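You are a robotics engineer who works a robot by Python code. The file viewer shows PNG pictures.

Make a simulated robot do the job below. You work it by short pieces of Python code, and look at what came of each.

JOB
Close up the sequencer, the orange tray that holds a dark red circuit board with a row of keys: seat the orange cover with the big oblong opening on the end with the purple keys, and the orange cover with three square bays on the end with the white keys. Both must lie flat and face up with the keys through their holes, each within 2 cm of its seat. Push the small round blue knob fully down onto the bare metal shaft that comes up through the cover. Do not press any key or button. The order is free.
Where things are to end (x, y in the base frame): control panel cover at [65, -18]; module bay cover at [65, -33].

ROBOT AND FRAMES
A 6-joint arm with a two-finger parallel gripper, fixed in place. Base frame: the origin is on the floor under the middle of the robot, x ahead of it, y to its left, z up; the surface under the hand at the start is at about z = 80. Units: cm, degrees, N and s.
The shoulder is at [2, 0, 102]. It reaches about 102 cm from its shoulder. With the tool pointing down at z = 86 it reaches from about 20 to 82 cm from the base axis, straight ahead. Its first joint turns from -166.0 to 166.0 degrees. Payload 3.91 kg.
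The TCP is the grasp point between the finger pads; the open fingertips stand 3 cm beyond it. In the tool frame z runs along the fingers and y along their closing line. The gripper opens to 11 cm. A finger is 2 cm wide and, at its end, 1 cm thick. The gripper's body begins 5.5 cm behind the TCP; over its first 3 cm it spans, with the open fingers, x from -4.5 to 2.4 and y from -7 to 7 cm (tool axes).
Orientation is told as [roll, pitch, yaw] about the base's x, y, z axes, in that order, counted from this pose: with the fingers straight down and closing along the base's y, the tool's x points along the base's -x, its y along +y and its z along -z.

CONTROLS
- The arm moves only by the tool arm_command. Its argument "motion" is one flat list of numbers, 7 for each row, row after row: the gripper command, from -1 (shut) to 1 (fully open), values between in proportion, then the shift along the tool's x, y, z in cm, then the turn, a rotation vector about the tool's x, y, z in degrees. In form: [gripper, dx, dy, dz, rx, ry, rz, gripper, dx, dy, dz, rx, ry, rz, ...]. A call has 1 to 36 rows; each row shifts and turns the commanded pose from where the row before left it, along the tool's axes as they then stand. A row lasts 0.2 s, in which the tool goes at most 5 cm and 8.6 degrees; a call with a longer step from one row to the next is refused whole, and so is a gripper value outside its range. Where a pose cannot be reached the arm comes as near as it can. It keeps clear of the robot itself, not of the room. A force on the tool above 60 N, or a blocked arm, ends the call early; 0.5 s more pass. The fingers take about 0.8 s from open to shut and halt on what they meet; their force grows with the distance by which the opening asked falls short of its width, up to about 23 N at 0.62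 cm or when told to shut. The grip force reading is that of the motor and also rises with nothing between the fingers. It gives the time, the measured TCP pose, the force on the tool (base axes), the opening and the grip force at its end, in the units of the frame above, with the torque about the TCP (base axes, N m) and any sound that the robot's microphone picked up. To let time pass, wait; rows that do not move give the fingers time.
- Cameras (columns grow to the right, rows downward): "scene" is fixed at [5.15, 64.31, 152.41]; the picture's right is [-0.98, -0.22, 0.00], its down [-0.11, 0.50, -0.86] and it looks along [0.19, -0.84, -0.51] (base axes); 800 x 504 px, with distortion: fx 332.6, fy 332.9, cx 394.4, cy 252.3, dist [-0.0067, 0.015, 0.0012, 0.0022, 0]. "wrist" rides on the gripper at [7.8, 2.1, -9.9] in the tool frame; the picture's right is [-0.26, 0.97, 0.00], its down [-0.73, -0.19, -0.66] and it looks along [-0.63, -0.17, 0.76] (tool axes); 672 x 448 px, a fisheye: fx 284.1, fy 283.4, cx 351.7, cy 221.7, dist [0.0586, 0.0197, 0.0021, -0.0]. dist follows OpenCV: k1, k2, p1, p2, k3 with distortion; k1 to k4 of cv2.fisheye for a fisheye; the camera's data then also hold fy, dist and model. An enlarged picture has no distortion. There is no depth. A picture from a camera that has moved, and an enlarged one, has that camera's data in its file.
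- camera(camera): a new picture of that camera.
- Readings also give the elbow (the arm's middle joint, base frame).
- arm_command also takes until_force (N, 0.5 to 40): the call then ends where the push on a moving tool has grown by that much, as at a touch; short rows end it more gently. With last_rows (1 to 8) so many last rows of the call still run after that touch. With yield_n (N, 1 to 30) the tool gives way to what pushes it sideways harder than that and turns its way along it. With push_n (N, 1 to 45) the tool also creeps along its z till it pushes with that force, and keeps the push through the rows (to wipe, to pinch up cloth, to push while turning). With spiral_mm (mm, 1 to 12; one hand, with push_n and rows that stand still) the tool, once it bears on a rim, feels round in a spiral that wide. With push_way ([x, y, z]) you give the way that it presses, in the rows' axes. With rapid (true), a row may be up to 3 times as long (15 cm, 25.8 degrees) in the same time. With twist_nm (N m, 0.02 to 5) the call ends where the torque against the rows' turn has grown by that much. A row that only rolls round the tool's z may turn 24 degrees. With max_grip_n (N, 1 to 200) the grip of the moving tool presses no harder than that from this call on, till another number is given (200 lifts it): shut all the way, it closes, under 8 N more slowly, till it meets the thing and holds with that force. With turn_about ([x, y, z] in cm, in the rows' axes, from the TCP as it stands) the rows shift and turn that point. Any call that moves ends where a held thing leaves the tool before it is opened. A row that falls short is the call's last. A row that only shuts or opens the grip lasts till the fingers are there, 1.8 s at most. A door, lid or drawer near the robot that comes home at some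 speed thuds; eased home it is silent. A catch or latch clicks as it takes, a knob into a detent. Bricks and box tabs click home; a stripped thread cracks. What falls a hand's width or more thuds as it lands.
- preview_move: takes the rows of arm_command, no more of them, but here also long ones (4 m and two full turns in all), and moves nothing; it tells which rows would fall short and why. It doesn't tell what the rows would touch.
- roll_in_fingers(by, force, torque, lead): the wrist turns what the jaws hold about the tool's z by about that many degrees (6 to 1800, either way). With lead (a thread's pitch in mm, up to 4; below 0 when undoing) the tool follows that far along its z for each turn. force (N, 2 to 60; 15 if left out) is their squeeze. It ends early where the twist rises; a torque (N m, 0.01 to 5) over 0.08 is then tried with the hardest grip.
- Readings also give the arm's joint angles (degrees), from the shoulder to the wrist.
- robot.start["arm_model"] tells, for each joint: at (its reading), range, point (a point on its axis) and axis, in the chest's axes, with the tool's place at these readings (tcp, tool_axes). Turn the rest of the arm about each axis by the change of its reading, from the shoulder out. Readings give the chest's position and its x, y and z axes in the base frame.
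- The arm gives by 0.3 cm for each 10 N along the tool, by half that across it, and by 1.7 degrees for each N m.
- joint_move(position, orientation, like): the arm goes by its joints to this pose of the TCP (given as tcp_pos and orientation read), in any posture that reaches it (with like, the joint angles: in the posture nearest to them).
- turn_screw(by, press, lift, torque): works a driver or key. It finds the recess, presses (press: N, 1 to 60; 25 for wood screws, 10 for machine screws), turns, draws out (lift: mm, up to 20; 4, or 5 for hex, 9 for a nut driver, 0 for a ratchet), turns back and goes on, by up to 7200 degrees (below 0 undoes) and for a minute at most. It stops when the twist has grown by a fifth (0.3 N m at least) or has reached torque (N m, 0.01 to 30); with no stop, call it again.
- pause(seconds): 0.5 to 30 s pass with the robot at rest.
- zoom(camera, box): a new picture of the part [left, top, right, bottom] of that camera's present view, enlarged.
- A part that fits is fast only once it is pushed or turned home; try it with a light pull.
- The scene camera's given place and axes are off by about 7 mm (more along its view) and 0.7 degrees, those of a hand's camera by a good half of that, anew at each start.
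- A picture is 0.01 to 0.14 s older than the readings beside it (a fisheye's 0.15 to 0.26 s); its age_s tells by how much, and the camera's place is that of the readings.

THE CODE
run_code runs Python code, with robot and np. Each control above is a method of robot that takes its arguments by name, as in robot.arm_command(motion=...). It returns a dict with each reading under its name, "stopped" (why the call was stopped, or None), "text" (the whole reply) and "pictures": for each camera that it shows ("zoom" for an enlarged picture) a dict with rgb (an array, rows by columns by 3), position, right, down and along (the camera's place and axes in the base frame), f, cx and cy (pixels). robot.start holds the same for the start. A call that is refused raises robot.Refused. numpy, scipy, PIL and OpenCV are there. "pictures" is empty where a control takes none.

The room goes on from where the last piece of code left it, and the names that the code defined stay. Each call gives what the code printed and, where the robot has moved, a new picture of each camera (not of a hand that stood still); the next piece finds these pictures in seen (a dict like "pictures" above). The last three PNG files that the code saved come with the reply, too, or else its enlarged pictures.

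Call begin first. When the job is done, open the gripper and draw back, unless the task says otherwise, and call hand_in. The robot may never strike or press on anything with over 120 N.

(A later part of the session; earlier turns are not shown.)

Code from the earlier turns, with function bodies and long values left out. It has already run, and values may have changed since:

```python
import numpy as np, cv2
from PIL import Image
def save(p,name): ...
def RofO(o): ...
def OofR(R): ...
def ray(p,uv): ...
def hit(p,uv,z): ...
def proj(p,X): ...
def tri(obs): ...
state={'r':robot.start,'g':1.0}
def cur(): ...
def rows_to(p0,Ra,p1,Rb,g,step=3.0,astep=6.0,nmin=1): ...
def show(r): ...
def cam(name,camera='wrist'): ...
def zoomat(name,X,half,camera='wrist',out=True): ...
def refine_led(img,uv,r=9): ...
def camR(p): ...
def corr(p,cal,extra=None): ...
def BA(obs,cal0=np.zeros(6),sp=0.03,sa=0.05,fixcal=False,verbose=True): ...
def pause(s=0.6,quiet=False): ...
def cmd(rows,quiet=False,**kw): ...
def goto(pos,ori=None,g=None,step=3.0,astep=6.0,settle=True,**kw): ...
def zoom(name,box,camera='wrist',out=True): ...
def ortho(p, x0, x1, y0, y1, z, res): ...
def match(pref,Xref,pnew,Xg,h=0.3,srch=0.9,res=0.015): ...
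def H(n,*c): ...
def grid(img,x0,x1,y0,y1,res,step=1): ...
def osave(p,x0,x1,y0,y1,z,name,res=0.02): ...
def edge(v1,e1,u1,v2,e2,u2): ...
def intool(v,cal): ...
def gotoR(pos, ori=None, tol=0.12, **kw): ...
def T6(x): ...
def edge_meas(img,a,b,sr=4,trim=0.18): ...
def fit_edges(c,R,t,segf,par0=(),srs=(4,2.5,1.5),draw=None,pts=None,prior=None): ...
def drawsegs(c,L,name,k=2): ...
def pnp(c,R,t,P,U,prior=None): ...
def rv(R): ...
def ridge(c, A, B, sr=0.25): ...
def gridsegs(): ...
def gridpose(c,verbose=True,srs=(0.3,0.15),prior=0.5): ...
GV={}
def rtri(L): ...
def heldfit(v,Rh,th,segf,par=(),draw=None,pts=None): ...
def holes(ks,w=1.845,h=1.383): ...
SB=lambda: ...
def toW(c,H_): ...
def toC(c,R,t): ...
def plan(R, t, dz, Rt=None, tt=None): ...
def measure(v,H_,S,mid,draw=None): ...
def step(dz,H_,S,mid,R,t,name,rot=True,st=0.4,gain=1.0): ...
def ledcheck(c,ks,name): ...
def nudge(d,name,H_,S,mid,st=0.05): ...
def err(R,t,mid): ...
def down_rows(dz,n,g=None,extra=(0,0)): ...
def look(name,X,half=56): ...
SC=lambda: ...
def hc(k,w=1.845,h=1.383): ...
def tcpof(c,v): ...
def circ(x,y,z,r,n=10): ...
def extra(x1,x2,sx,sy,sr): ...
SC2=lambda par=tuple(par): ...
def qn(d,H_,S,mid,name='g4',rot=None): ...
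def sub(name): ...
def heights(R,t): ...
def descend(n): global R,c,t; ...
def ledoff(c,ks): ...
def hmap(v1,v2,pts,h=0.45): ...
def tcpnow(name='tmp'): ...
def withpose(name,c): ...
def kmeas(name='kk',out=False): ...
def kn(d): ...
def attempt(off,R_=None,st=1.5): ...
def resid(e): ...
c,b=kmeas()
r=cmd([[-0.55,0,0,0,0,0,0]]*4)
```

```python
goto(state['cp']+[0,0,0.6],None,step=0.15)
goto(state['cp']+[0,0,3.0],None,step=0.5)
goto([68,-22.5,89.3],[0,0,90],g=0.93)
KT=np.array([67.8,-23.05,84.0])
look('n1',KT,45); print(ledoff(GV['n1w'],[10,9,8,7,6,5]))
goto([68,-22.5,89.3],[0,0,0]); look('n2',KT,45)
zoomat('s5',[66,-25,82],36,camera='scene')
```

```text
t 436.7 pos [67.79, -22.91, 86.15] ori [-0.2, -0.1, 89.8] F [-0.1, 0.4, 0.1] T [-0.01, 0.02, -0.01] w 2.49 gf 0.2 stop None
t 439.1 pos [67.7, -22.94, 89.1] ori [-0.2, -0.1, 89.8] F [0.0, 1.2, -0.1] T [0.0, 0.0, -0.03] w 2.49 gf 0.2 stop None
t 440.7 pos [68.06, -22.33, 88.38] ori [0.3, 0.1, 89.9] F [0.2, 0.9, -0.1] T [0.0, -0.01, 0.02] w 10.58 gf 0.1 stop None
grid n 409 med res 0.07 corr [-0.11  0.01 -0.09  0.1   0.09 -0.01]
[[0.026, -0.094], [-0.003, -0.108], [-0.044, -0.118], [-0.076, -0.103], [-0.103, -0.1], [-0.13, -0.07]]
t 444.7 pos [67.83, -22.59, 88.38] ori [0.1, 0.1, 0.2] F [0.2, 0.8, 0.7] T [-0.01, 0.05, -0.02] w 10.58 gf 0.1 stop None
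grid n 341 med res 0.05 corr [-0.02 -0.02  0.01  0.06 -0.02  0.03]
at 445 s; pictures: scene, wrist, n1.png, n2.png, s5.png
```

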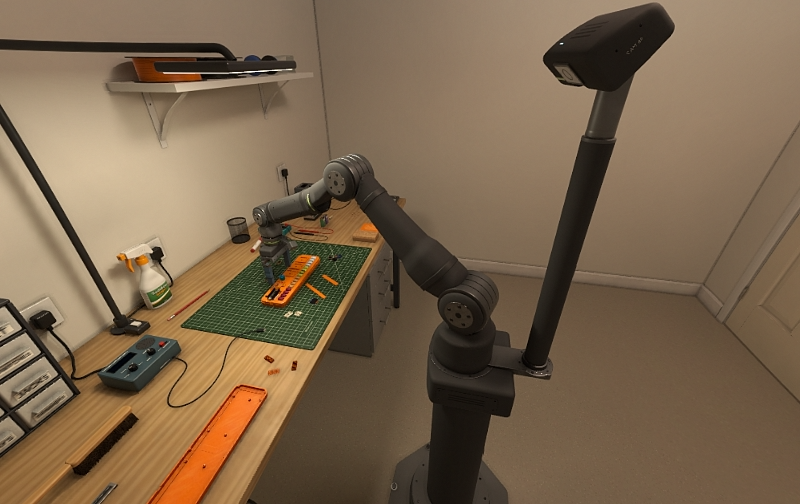

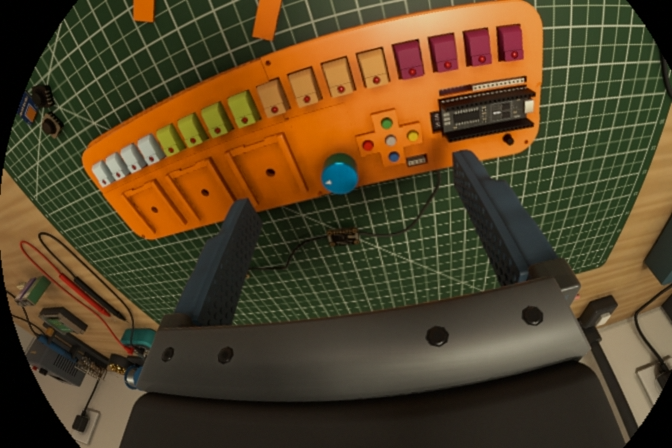

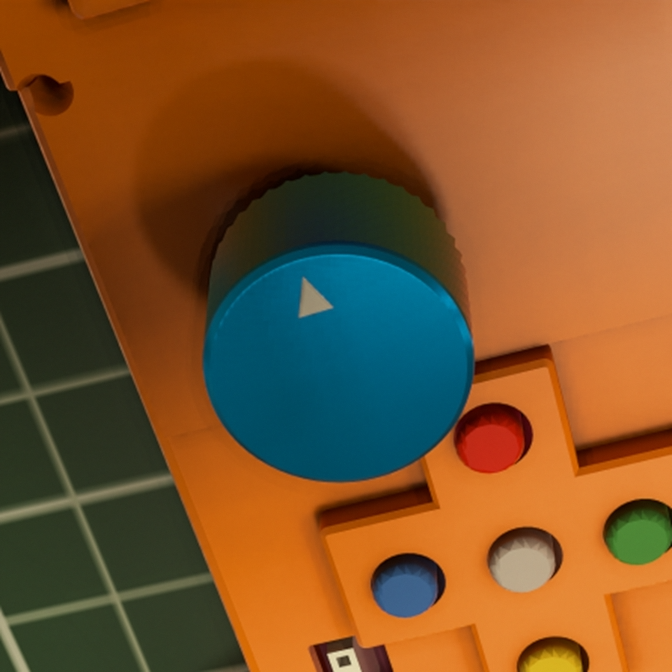

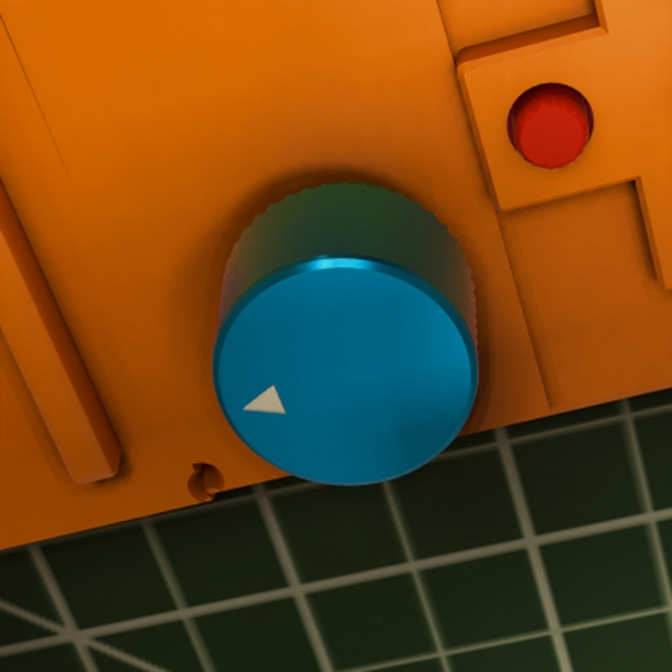

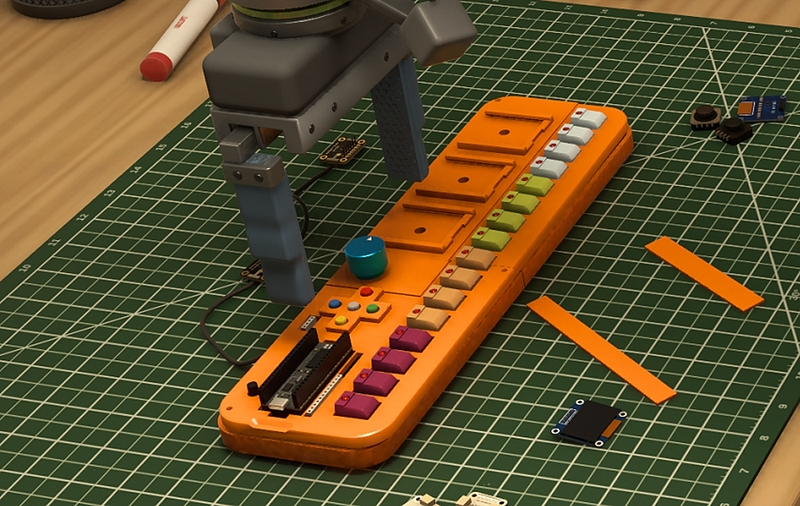

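```python
state['cp']=np.array(state['r']['tcp_pos'],float)
X,e=tri([(GV['n1'],(304,277)),(GV['n2'],(243,409))]); print('pointer tip',X,e)
zt0=X[2]
Kc=np.mean([hit(GV['n1'],(338,360),zt0-0.03)[0],hit(GV['n2'],(345,369),zt0-0.03)[0]],0); print('knob top centre',Kc,'bottom',zt0-1.62)
goto([Kc[0],Kc[1],89.0],[0,0,90],g=-1)
r=cmd([[-1,0,0,0,0,0,0]]*3,max_grip_n=10); pause(0.6)
c,tc=tcpnow(); print(tc)
goto(state['cp']+[0.7*(Kc[0]-tc[0]),0.7*(Kc[1]-tc[1]),zt0+3.5-tc[2]],None,step=0.3)
c,tc=tcpnow(); print(tc)
zoom('k9',[280,90,420,230])
```

```text
pointer tip [ 67.88 -23.85  84.34] [array([-1.5,  1.5]), array([-1.1, -1.3])]
knob top centre [ 67.79 -23.08  84.31] bottom 82.71948758668759
t 448.8 pos [67.85, -22.99, 88.95] ori [0.2, 0.0, 90.0] F [0.7, -0.1, 0.0] T [-0.01, 0.01, 0.05] w 0.0 gf 18.1 stop None
t 449.4 pos [67.85, -22.99, 88.95] ori [0.2, 0.0, 90.0] F [1.1, -0.5, 0.3] T [-0.02, 0.01, 0.01] w 0.0 gf 18.4 stop None
t 450.0 pos [67.85, -22.99, 88.95] ori [0.2, 0.0, 90.0] F [-0.5, 0.4, -0.2] T [-0.03, -0.01, -0.02] w 0.0 gf 18.2 stop None
[ 67.89 -23.13  88.94]
t 451.8 pos [67.83, -23.01, 87.85] ori [0.2, 0.0, 90.0] F [-0.3, 0.2, -0.2] T [0.01, 0.03, 0.01] w 0.0 gf 18.1 stop None
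[ 67.81 -23.05  87.85]
at 452 s; pictures: scene, wrist, k9.png
```

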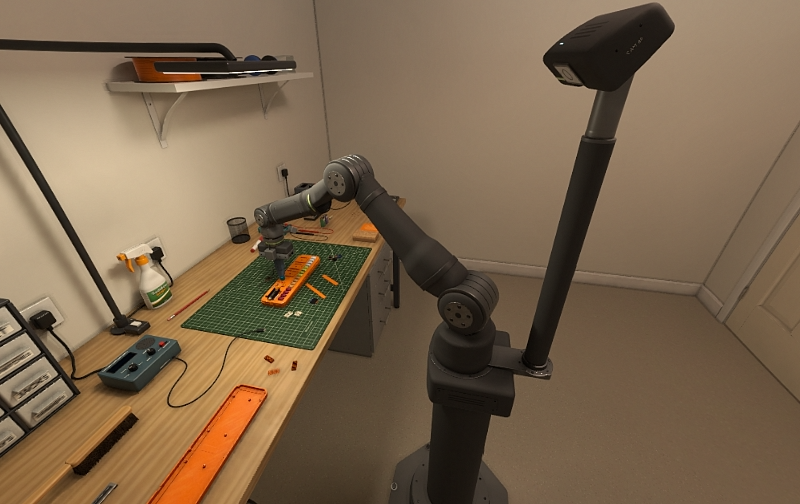

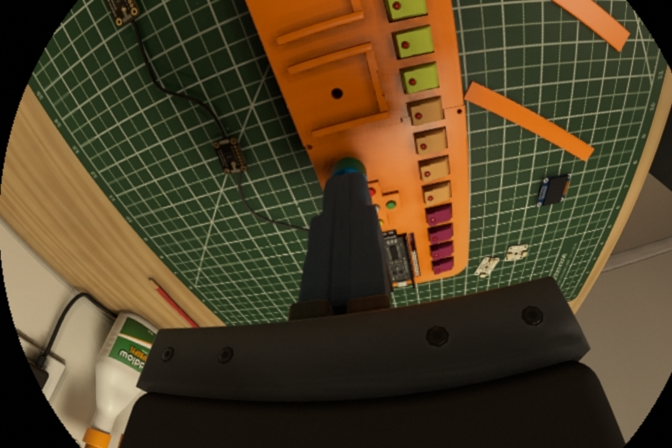

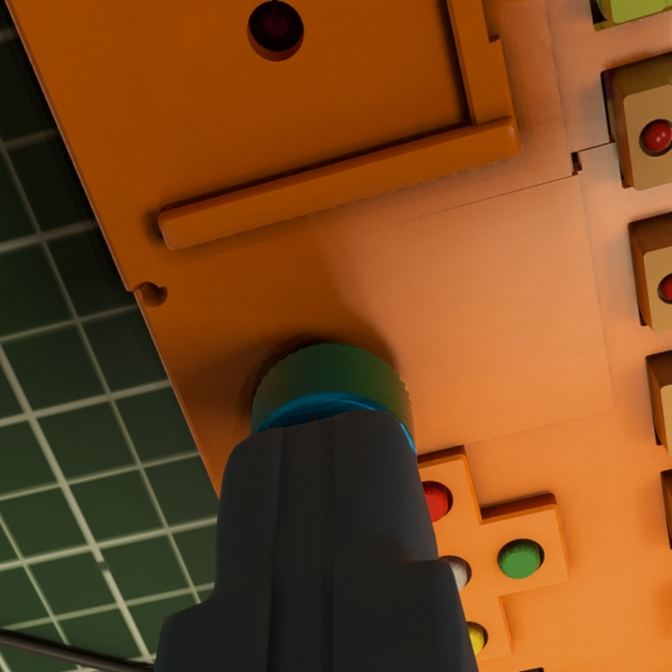

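```python
r=cmd(down_rows(0.9,14),until_force=3); pause(0.6)
c,tc=tcpnow(); print('touch',tc)
for F in (12,25):
    r=cmd([[-1,0,0,0,0,0,0]]*6,push_n=F); pause(0.6)
    c,tc=tcpnow(); print(F,tc)
zoom('k9',[280,90,420,230],out=False)
cmd(down_rows(-1.2,8)); cmd(down_rows(-1.5,3)); pause(0.6)
state['cp']=np.array(state['r']['tcp_pos'],float)
goto([68,-22.5,89.3],[0,0,90],g=0.93); pause(1.0)
look('n3',KT,45)
print(ledoff(GV['n3w'],[10,9,8,7,6,5]))
goto([68,-22.5,89.3],[0,0,0]); look('n4',KT,45)
```

```text
t 454.7 pos [67.81, -22.98, 87.37] ori [0.2, 0.0, 90.0] F [1.3, 0.3, -0.4] T [0.01, -0.01, 0.01] w 0.0 gf 18.1 stop stopped in row 12: the force on the tool changed by as much as was asked; the commanded pose now lies on the row's line, as far along as the tool got
t 455.3 pos [67.82, -22.98, 87.37] ori [0.2, 0.0, 90.0] F [0.1, -0.4, 0.2] T [0.0, 0.02, 0.01] w 0.0 gf 18.0 stop None
touch [ 67.88 -23.02  87.4 ]
t 456.6 pos [67.86, -22.99, 87.36] ori [0.2, 0.0, 90.0] F [-1.5, 0.2, 12.3] T [0.02, 0.12, -0.02] w 0.0 gf 18.1 stop None
t 457.2 pos [67.91, -22.99, 87.42] ori [0.2, 0.0, 90.0] F [-1.0, 0.4, 12.7] T [0.04, 0.11, -0.02] w 0.0 gf 17.8 stop None
12 [ 67.93 -23.03  87.39]
t 458.6 pos [67.93, -22.99, 87.41] ori [0.1, 0.0, 90.0] F [-2.6, 3.5, 27.0] T [0.06, 0.16, 0.02] w 0.0 gf 18.1 stop None
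t 459.2 pos [67.93, -23.0, 87.41] ori [0.1, 0.0, 90.0] F [-3.5, 2.7, 25.9] T [0.06, 0.17, 0.01] w 0.0 gf 18.5 stop None
25 [ 67.95 -23.04  87.38]
t 461.0 pos [67.92, -23.01, 87.43] ori [0.3, 0.0, 90.0] F [-0.8, -0.4, 1.8] T [-0.04, 0.01, 0.03] w 0.0 gf 18.5 stop None
t 461.9 pos [67.84, -23.06, 88.83] ori [0.2, 0.0, 90.0] F [0.1, 0.3, -0.2] T [0.01, -0.01, -0.02] w 0.0 gf 18.5 stop None
t 462.5 pos [67.84, -23.05, 88.81] ori [0.2, 0.0, 90.0] F [0.0, 0.1, 0.3] T [0.0, 0.0, -0.02] w 0.0 gf 18.0 stop None
t 464.3 pos [68.08, -22.32, 89.28] ori [-0.1, 0.1, 90.0] F [0.3, -0.7, 0.6] T [0.0, 0.01, 0.02] w 10.65 gf 0.0 stop None
t 465.3 pos [68.08, -22.32, 89.28] ori [-0.1, 0.1, 90.0] F [-0.7, 0.0, -0.1] T [0.01, 0.0, -0.03] w 10.65 gf 0.2 stop None
grid n 476 med res 0.07 corr [ 0.07  0.01 -0.06  0.09  0.05  0.02]
[[0.066, -0.111], [0.036, -0.124], [0.005, -0.134], [-0.023, -0.129], [-0.059, -0.118], [-0.092, -0.092]]
t 469.4 pos [68.09, -22.33, 89.29] ori [-0.2, 0.0, 0.2] F [0.2, 0.5, -1.1] T [0.02, 0.01, 0.01] w 10.65 gf 0.0 stop None
grid n 361 med res 0.05 corr [ 0.03 -0.02 -0.07  0.13  0.01  0.11]
at 469 s; pictures: scene, wrist, n3.png, n4.png
```

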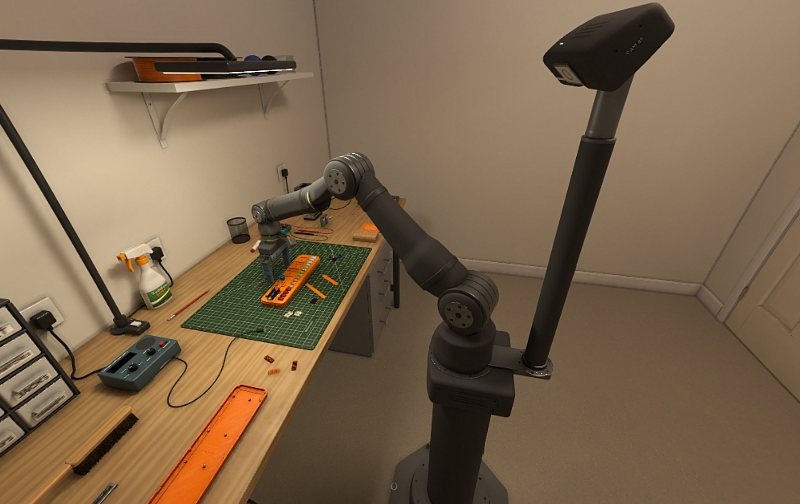

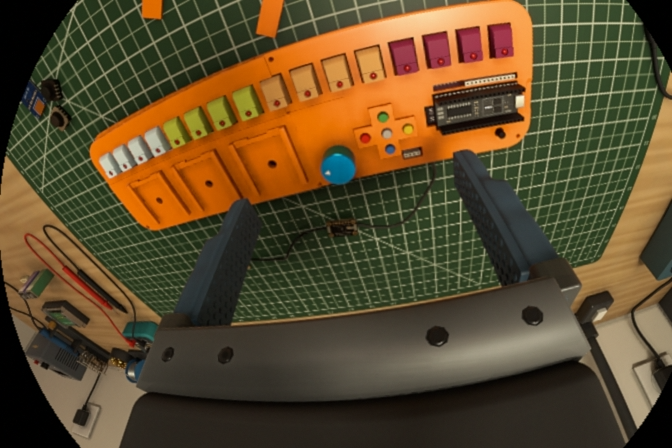

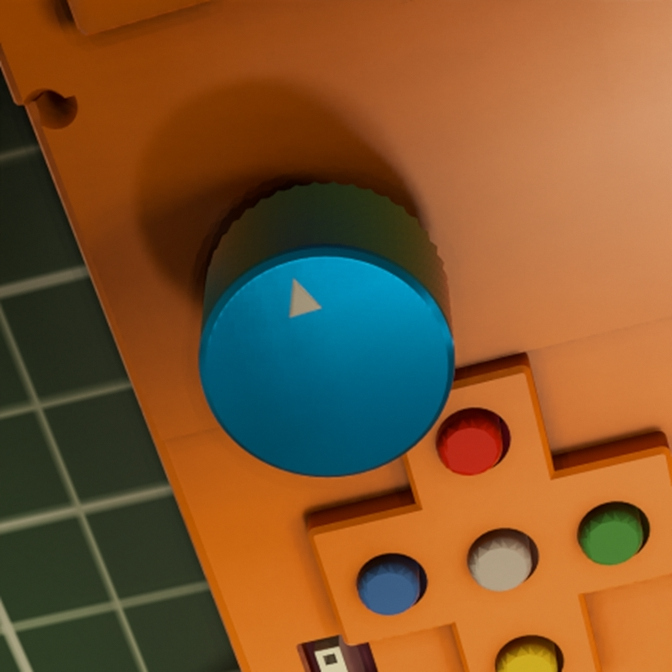

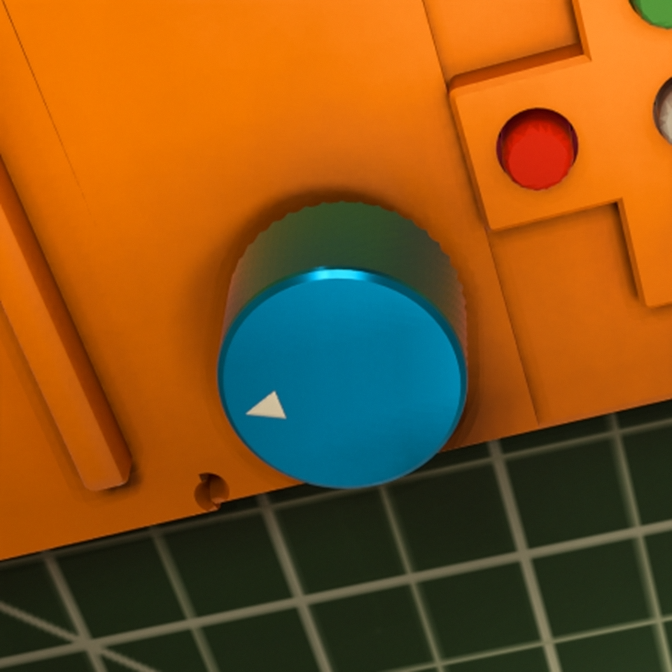

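```python
X,e=tri([(GV['n3'],(294,279)),(GV['n4'],(246,414))]); print('pointer tip',X)
def square(y):
    x=65.53+(y+11.5)*0.003
    goto([x,y,89.0],[0,0,-90],g=0.95,step=2)
    c,tc=tcpnow()
    goto(state['cp']+[0.8*(x-tc[0]),0,86.4-tc[2]],None,step=0.6)
    c,tc=tcpnow()
    r=cmd(down_rows(tc[2]-84.25,12,extra=(0.6*(x-tc[0]),0)),until_force=2.5); pause(0.6,quiet=True)
    c,tc=tcpnow(); print('tcp',tc,'want x',x)
    if r['stopped'] or abs(tc[0]-x)>0.13: print('not closing'); return False
    cmd([[-1,0,0,0,0,0,0]]*5,max_grip_n=4); pause(1.0)
    cmd([[0.72,0,0,0,0,0,0]]*3,quiet=True); cmd([[0.95,0,0,0,0,0,0]]*3,quiet=True); pause(0.5,quiet=True)
    goto(state['cp']+[0,0,4.8],None,step=0.7)
    return True
ok=square(-14.1)
zoomat('s5',[65,-26,81.5],40,camera='scene')
```

```text
pointer tip [ 67.93 -23.87  84.34]
t 473.4 pos [65.59, -13.92, 88.82] ori [0.1, -0.1, -90.1] F [0.8, 0.3, 0.3] T [0.03, 0.0, 0.0] w 10.65 gf 0.0 stop None
t 475.5 pos [65.45, -13.99, 86.55] ori [0.2, -0.1, -90.1] F [0.5, -0.7, -0.7] T [-0.01, 0.0, 0.0] w 10.65 gf 0.0 stop None
t 478.3 pos [65.34, -14.07, 84.37] ori [0.1, -0.1, -90.1] F [0.5, 0.4, 0.5] T [0.04, -0.01, 0.0] w 10.65 gf 0.0 stop None
tcp [ 65.58 -14.04  84.26] want x 65.5222
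t 481.7 pos [65.32, -14.07, 84.39] ori [0.1, -0.1, -90.1] F [-0.8, -0.4, 0.5] T [-0.02, 0.06, 0.0] w 9.01 gf 4.3 stop None
t 482.7 pos [65.32, -14.07, 84.39] ori [0.1, -0.1, -90.1] F [0.8, 0.9, -0.8] T [-0.05, -0.09, 0.01] w 9.01 gf 4.3 stop None
t 488.0 pos [65.38, -13.98, 89.17] ori [0.1, -0.1, -90.1] F [0.6, 0.1, 0.2] T [0.0, 0.01, 0.0] w 10.76 gf 0.0 stop None
at 488 s; pictures: scene, wrist, s5.png
```

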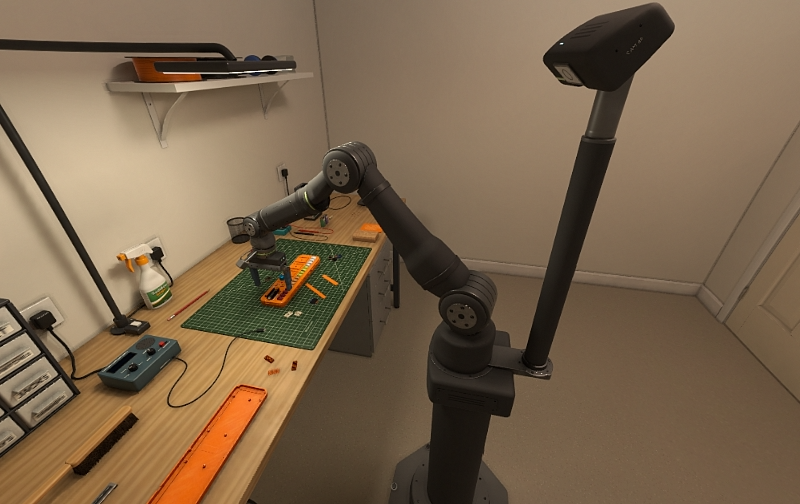

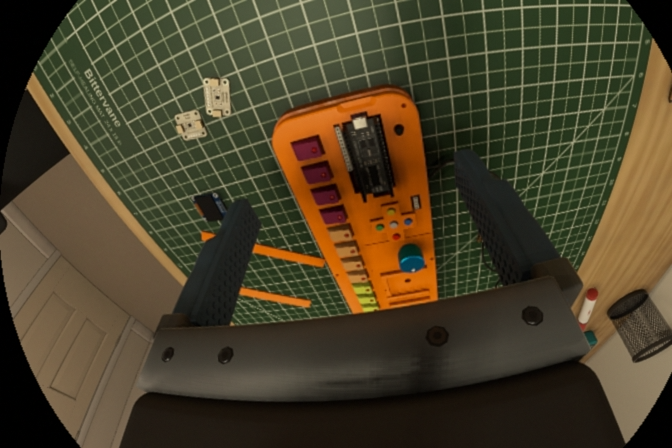

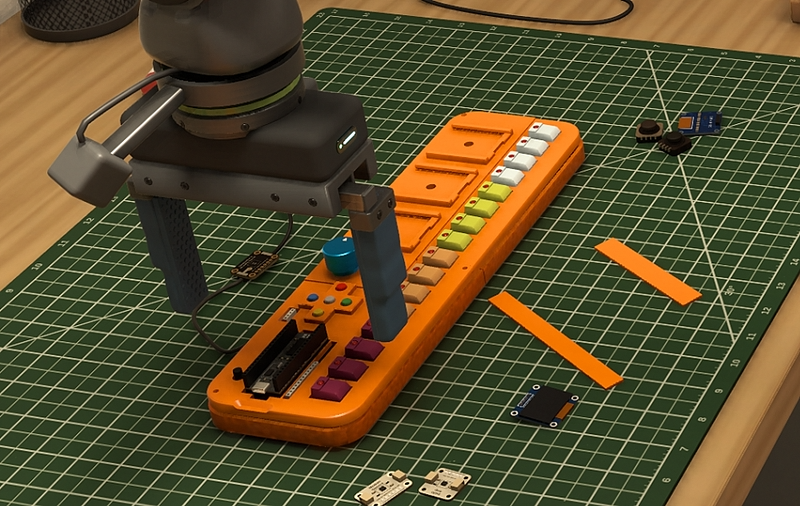

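```python
ok=square(-38.0)
c,tc=tcpnow(); print(ledoff(c,[11,12,13,14,15,16]))
goto([65.5,-32,90],[0,0,-90]); c,tc=tcpnow('f1w')
goto([65.5,-17,90],[0,0,-90]); c,tc=tcpnow('f2w')
goto([67,-17,91],[0,0,0]); c,tc=tcpnow('f3w')
goto([67,-34,91],[0,0,0]); c,tc=tcpnow('f4w')
ims=[np.hstack([np.array(grid(ortho(GV[a],60,71,-26,-9.5,82.39,0.025),60,71,-26,-9.5,0.025)),np.array(grid(ortho(GV[b_],60,71,-42.5,-26,82.39,0.025),60,71,-42.5,-26,0.025))]) for a,b_ in [('f3w','f4w'),('f2w','f1w')]]
Image.fromarray(np.vstack(ims)).save('a.png')
zoomat('s5',[65,-26,81.5],36,camera='scene')
```

```text
t 491.5 pos [65.28, -37.89, 89.13] ori [0.1, -0.1, -90.1] F [0.4, 0.4, 0.8] T [0.03, 0.02, -0.04] w 10.76 gf 0.0 stop None
t 493.5 pos [65.53, -37.8, 86.42] ori [0.1, -0.1, -90.1] F [0.3, 0.6, 0.4] T [-0.01, 0.0, 0.01] w 10.76 gf 0.1 stop None
t 496.2 pos [65.5, -37.72, 84.28] ori [0.1, -0.1, -90.1] F [-0.2, 0.0, 0.3] T [-0.03, 0.02, -0.01] w 10.76 gf 0.0 stop None
tcp [ 65.61 -37.92  84.24] want x 65.4505
not closing
[[0.14, -0.084], [0.15, -0.083], [0.155, -0.086], [0.156, -0.088], [0.157, -0.09], [0.18, -0.093]]
t 498.7 pos [65.72, -31.96, 90.03] ori [0.1, -0.1, -90.1] F [0.4, -0.1, -0.5] T [-0.02, 0.0, -0.01] w 10.76 gf 0.1 stop None
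t 500.9 pos [65.41, -16.8, 89.97] ori [0.1, -0.1, -90.1] F [0.1, -0.2, -1.0] T [-0.02, 0.01, 0.01] w 10.76 gf 0.2 stop None
t 505.1 pos [67.06, -16.93, 91.03] ori [0.3, -0.1, 0.1] F [0.7, -0.4, 0.7] T [0.0, -0.03, -0.02] w 10.76 gf 0.1 stop None
t 507.3 pos [66.85, -33.74, 91.12] ori [0.3, -0.1, 0.1] F [0.1, -0.3, 0.6] T [0.0, 0.02, 0.01] w 10.76 gf 0.2 stop None
at 507 s; pictures: scene, wrist, a.png, s5.png
```

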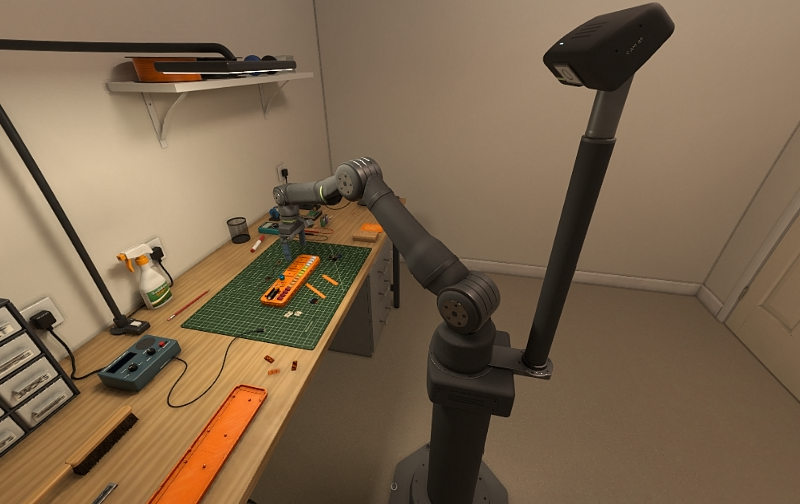

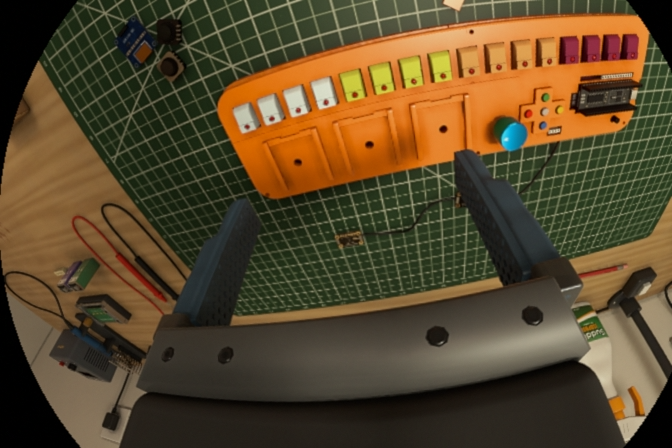

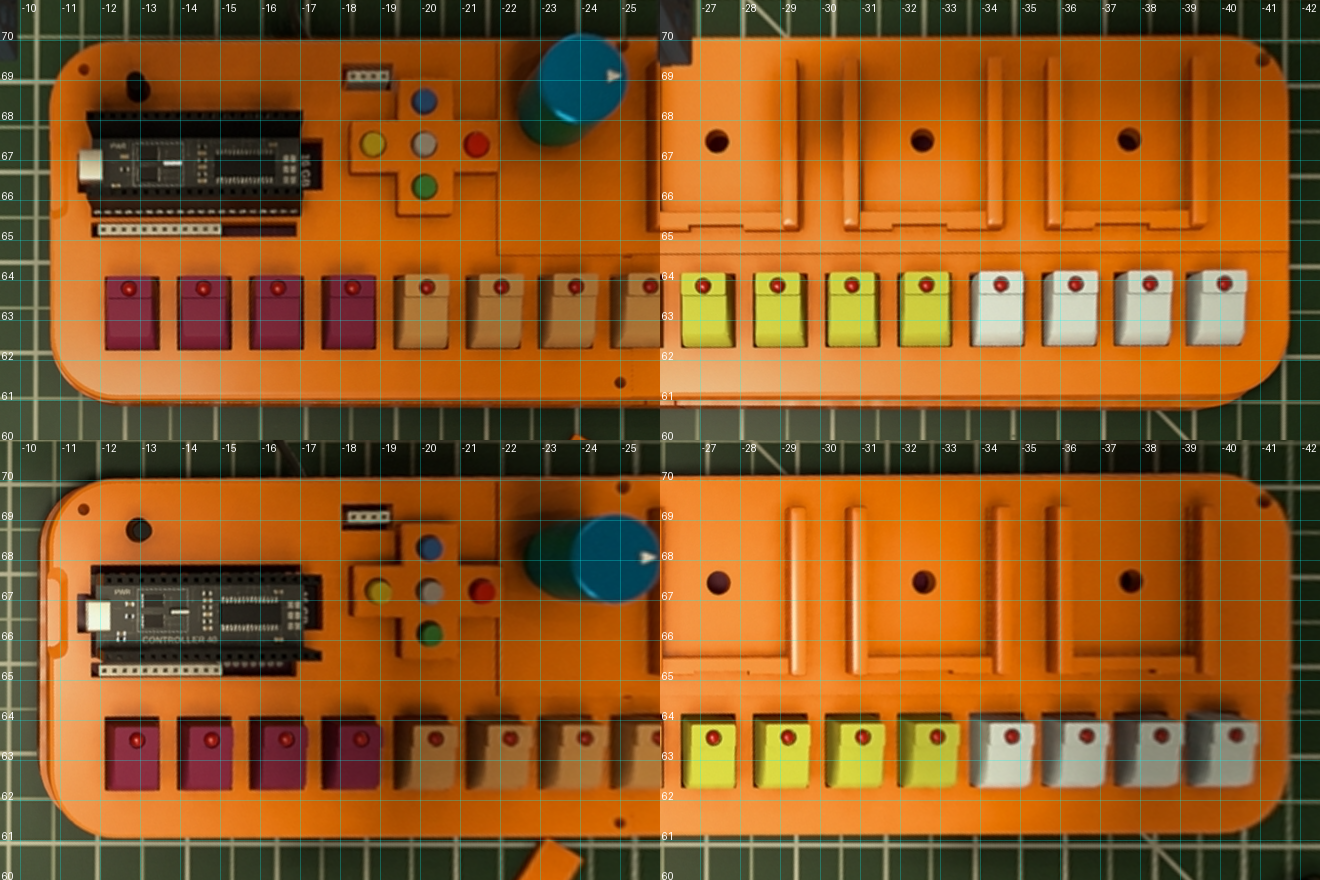

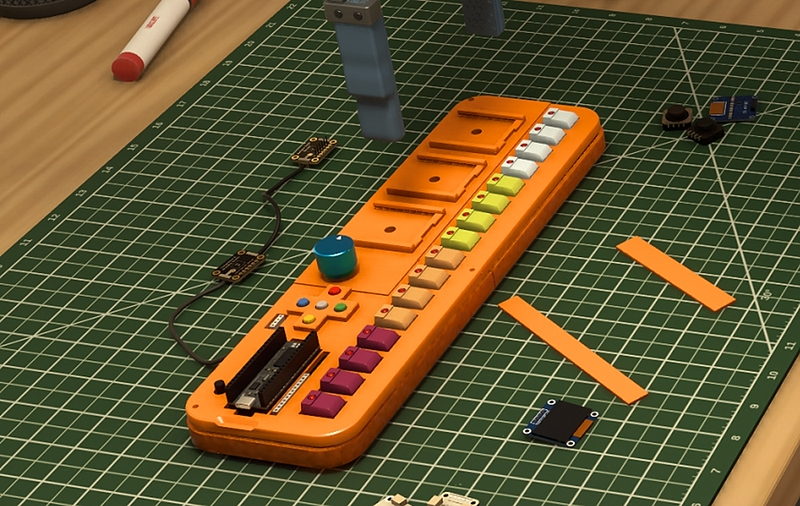

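```python
def square(y):
    x=65.53+(y+11.5)*0.003
    goto([x,y,89.5],[0,0,-90],g=0.95,step=2)
    c,tc=tcpnow()
    goto(state['cp']+[0.8*(x-tc[0]),0,86.4-tc[2]],None,step=0.6)
    c,tc=tcpnow()
    r=cmd(down_rows(tc[2]-84.25,12,extra=(0.6*(x-tc[0]),0)),until_force=2.5); pause(0.6,quiet=True)
    c,tc=tcpnow(); print('tcp',tc,'want x',x)
    for i in range(4):
        if r['stopped'] or abs(tc[0]-x)<0.06: break
        goto(state['cp']+[0.5*(x-tc[0]),0,0],None); c,tc=tcpnow(); print('tcp',tc)
    good=not r['stopped'] and abs(tc[0]-x)<0.1
    if good:
        cmd([[-1,0,0,0,0,0,0]]*5,max_grip_n=4); pause(1.0)
        cmd([[0.72,0,0,0,0,0,0]]*3,quiet=True); cmd([[0.95,0,0,0,0,0,0]]*3,quiet=True); pause(0.5,quiet=True)
    goto(state['cp']+[0,0,5.3],None,step=0.7)
    return good
print(square(-38.0))
c,tc=tcpnow('f1w'); print(ledoff(c,[11,12,13,14,15,16]))
zoomat('s5',[65,-26,81.5],36,camera='scene')
```

```text
t 511.5 pos [65.54, -37.87, 89.78] ori [0.0, 0.0, -89.9] F [-0.5, -0.2, -0.8] T [-0.01, 0.03, 0.03] w 10.76 gf 0.0 stop None
t 513.7 pos [65.36, -37.85, 86.33] ori [0.0, 0.0, -89.9] F [-0.8, -0.9, 0.0] T [0.0, -0.01, 0.03] w 10.76 gf 0.1 stop None
t 516.6 pos [65.43, -37.7, 84.31] ori [0.0, 0.0, -89.9] F [0.1, 0.0, 0.0] T [0.01, -0.02, 0.03] w 10.76 gf 0.1 stop None
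tcp [ 65.54 -37.87  84.21] want x 65.4505
t 518.1 pos [65.44, -37.68, 84.32] ori [0.0, 0.0, -89.9] F [-0.4, -0.1, 0.3] T [0.01, 0.02, 0.0] w 10.76 gf 0.0 stop None
tcp [ 65.54 -37.87  84.21]
t 519.2 pos [65.4, -37.8, 84.2] ori [0.0, 0.0, -89.9] F [0.5, -0.5, -0.5] T [-0.01, -0.02, 0.0] w 10.76 gf 0.0 stop None
tcp [ 65.44 -37.89  84.22]
t 521.8 pos [65.4, -37.8, 84.2] ori [0.0, 0.0, -89.9] F [0.2, -0.7, 0.1] T [0.04, -0.04, 0.0] w 9.04 gf 5.0 stop None
t 522.8 pos [65.4, -37.8, 84.2] ori [0.0, 0.0, -89.9] F [-0.1, -0.4, 0.9] T [0.01, -0.01, 0.01] w 9.04 gf 4.1 stop None
t 528.2 pos [65.42, -37.83, 89.43] ori [0.0, 0.0, -89.9] F [0.7, -0.1, -0.2] T [0.02, -0.02, -0.01] w 10.72 gf 0.1 stop None
True
[[0.046, -0.084], [0.053, -0.083], [0.053, -0.085], [0.033, -0.093], [0.037, -0.096], [0.053, -0.097]]
at 528 s; pictures: scene, wrist, s5.png
```

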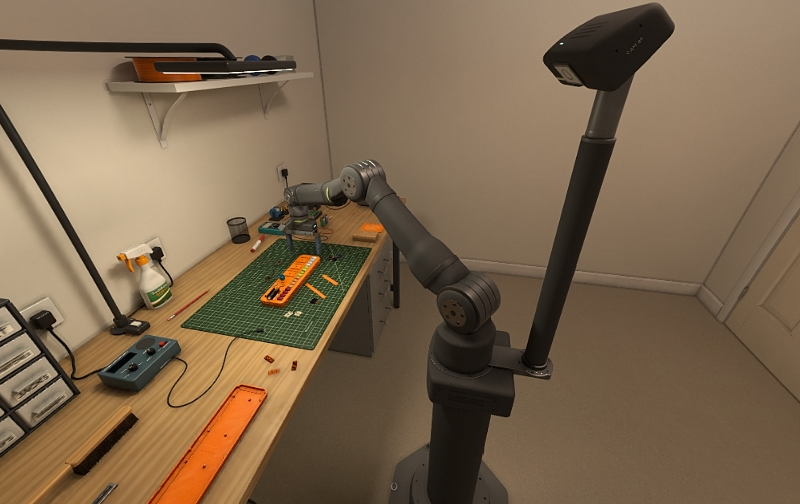

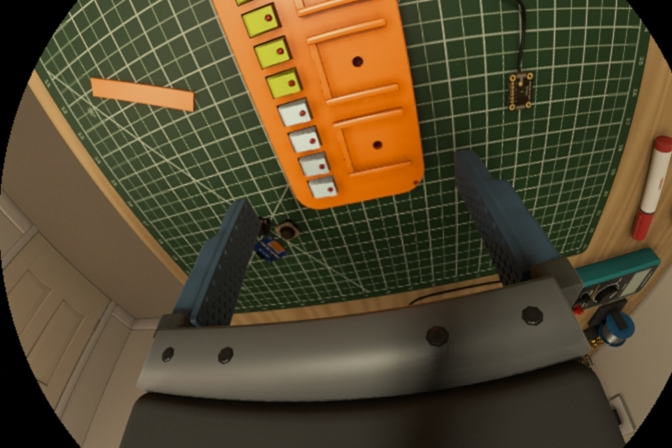

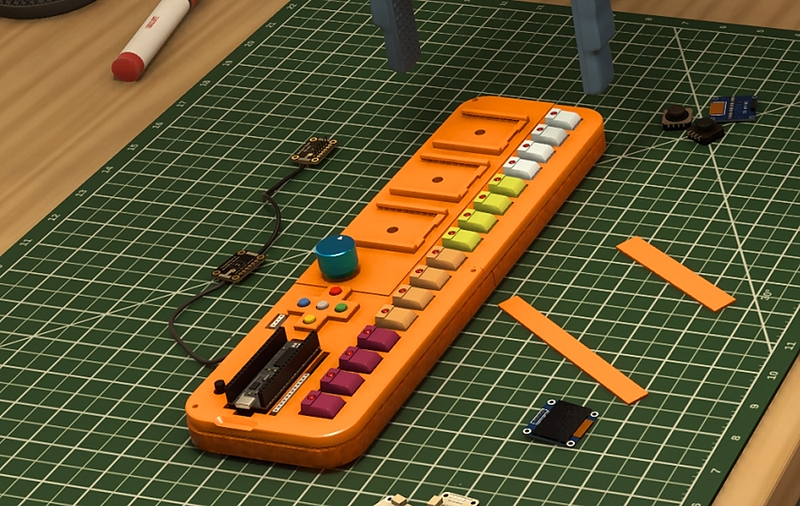

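```python
goto([65.5,-31,90.5],[0,0,-90]); tcpnow('f1w')
goto([65.5,-16,90.5],[0,0,-90]); tcpnow('f2w')
goto([66,-17,91],[0,0,0]); tcpnow('f3w')
goto([66,-34,91],[0,0,0]); tcpnow('f4w')
hmap('f2w','f3w',dict(F=(69.25,-11.65),B=(61.4,-25.0)),0.35)
hmap('f1w','f4w',dict(H1=(67.35,-27.45),H2=(67.35,-32.6),H3=(67.35,-37.75),E=(69.25,-41.05)),0.4)
A=np.hstack([np.array(grid(ortho(GV['f3w'],60,71,-26,-9.5,82.39,0.025),60,71,-26,-9.5,0.025)),np.array(grid(ortho(GV['f4w'],60,71,-42.5,-26,82.39,0.025),60,71,-42.5,-26,0.025))])
Image.fromarray(A).save('a.png')
goto([60,-28,100],[0,0,0],g=1.0,settle=False)
goto([44,-16,108],[0,0,0],g=1.0)
pause(2)
zoomat('s5',[65,-26,81.5],45,camera='scene')
zoom('s6',[60,310,310,504],camera='scene')
```

```text
t 530.0 pos [65.49, -30.84, 90.55] ori [0.0, 0.0, -89.9] F [0.8, -0.1, 0.2] T [0.03, 0.0, -0.01] w 10.72 gf 0.0 stop None
t 532.3 pos [65.58, -16.03, 90.51] ori [0.0, 0.0, -89.9] F [-0.6, -0.8, 0.5] T [0.0, 0.02, -0.01] w 10.72 gf 0.1 stop None
t 536.4 pos [66.08, -16.87, 91.02] ori [-0.3, -0.1, 0.0] F [-0.2, -0.7, 0.1] T [0.0, -0.02, -0.02] w 10.72 gf 0.0 stop None
t 538.6 pos [66.09, -33.79, 91.1] ori [-0.1, 0.0, 0.0] F [-0.5, -0.3, 0.4] T [-0.03, -0.03, -0.05] w 10.72 gf 0.0 stop None
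F [ 0.91 82.36]
B [ 0.96 82.38]
H1 [ 0.99 82.46]
H2 [ 0.98 82.48]
H3 [ 0.98 82.46]
E [ 0.99 82.46]
t 540.1 pos [60.03, -27.84, 100.12] ori [-0.2, -0.2, 0.1] F [-0.1, -0.1, 0.1] T [0.0, -0.02, 0.02] w 10.72 gf 0.1 stop None
t 542.8 pos [44.08, -15.87, 108.15] ori [-0.1, -0.1, 0.1] F [0.3, -0.2, 0.0] T [0.0, 0.02, 0.0] w 10.72 gf 0.0 stop None
t 544.8 pos [44.09, -15.87, 108.15] ori [-0.1, -0.1, 0.1] F [-0.4, 0.7, -0.2] T [-0.01, 0.03, 0.02] w 10.72 gf 0.1 stop None
at 545 s; pictures: scene, wrist, a.png, s5.png, s6.png
```

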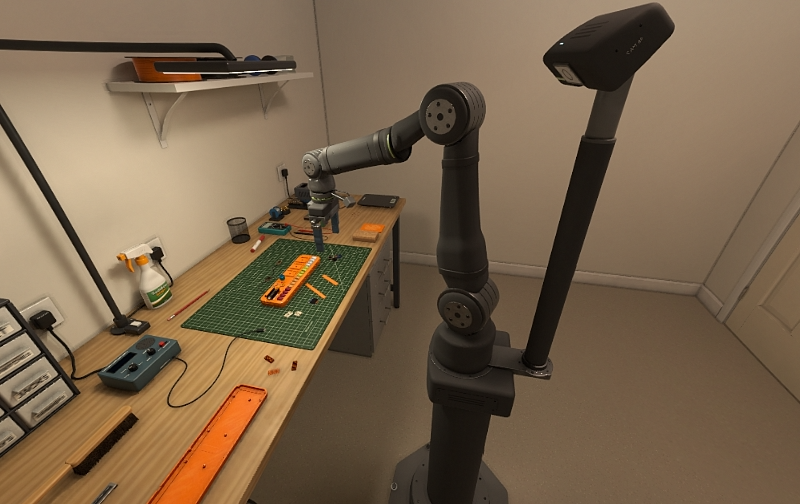

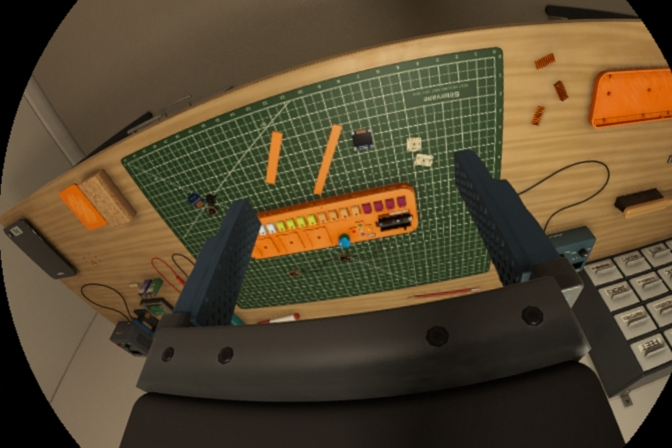

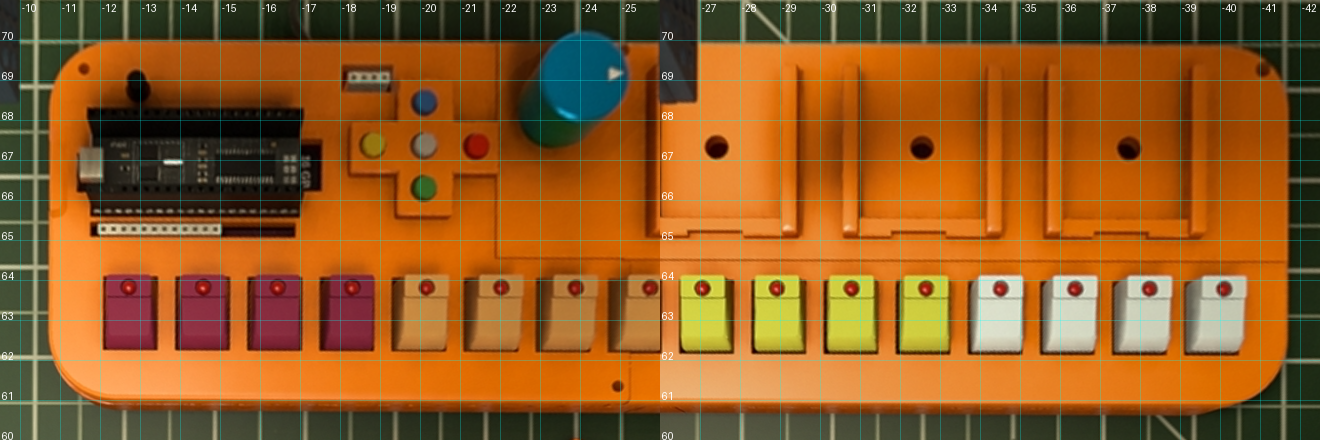

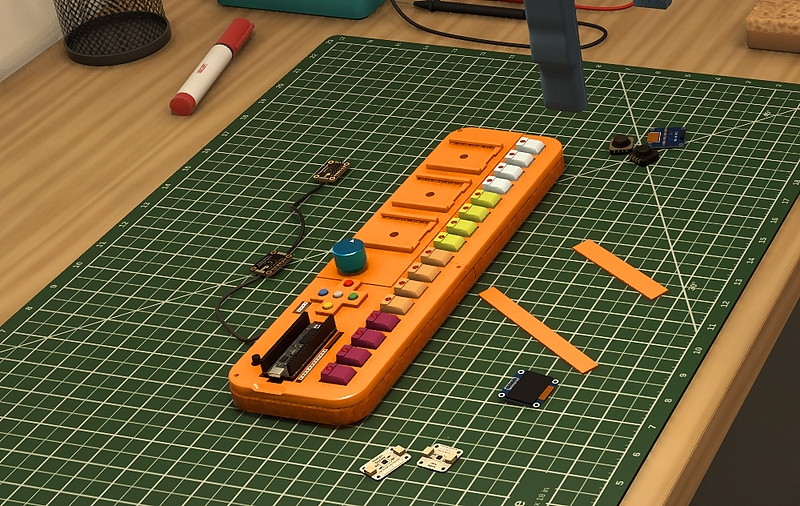

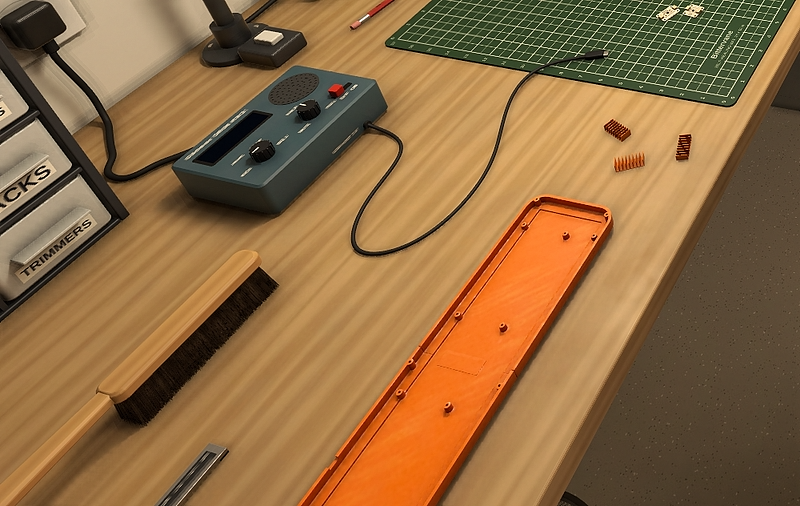

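Request:
hand_in()

```text
Handed in.
```

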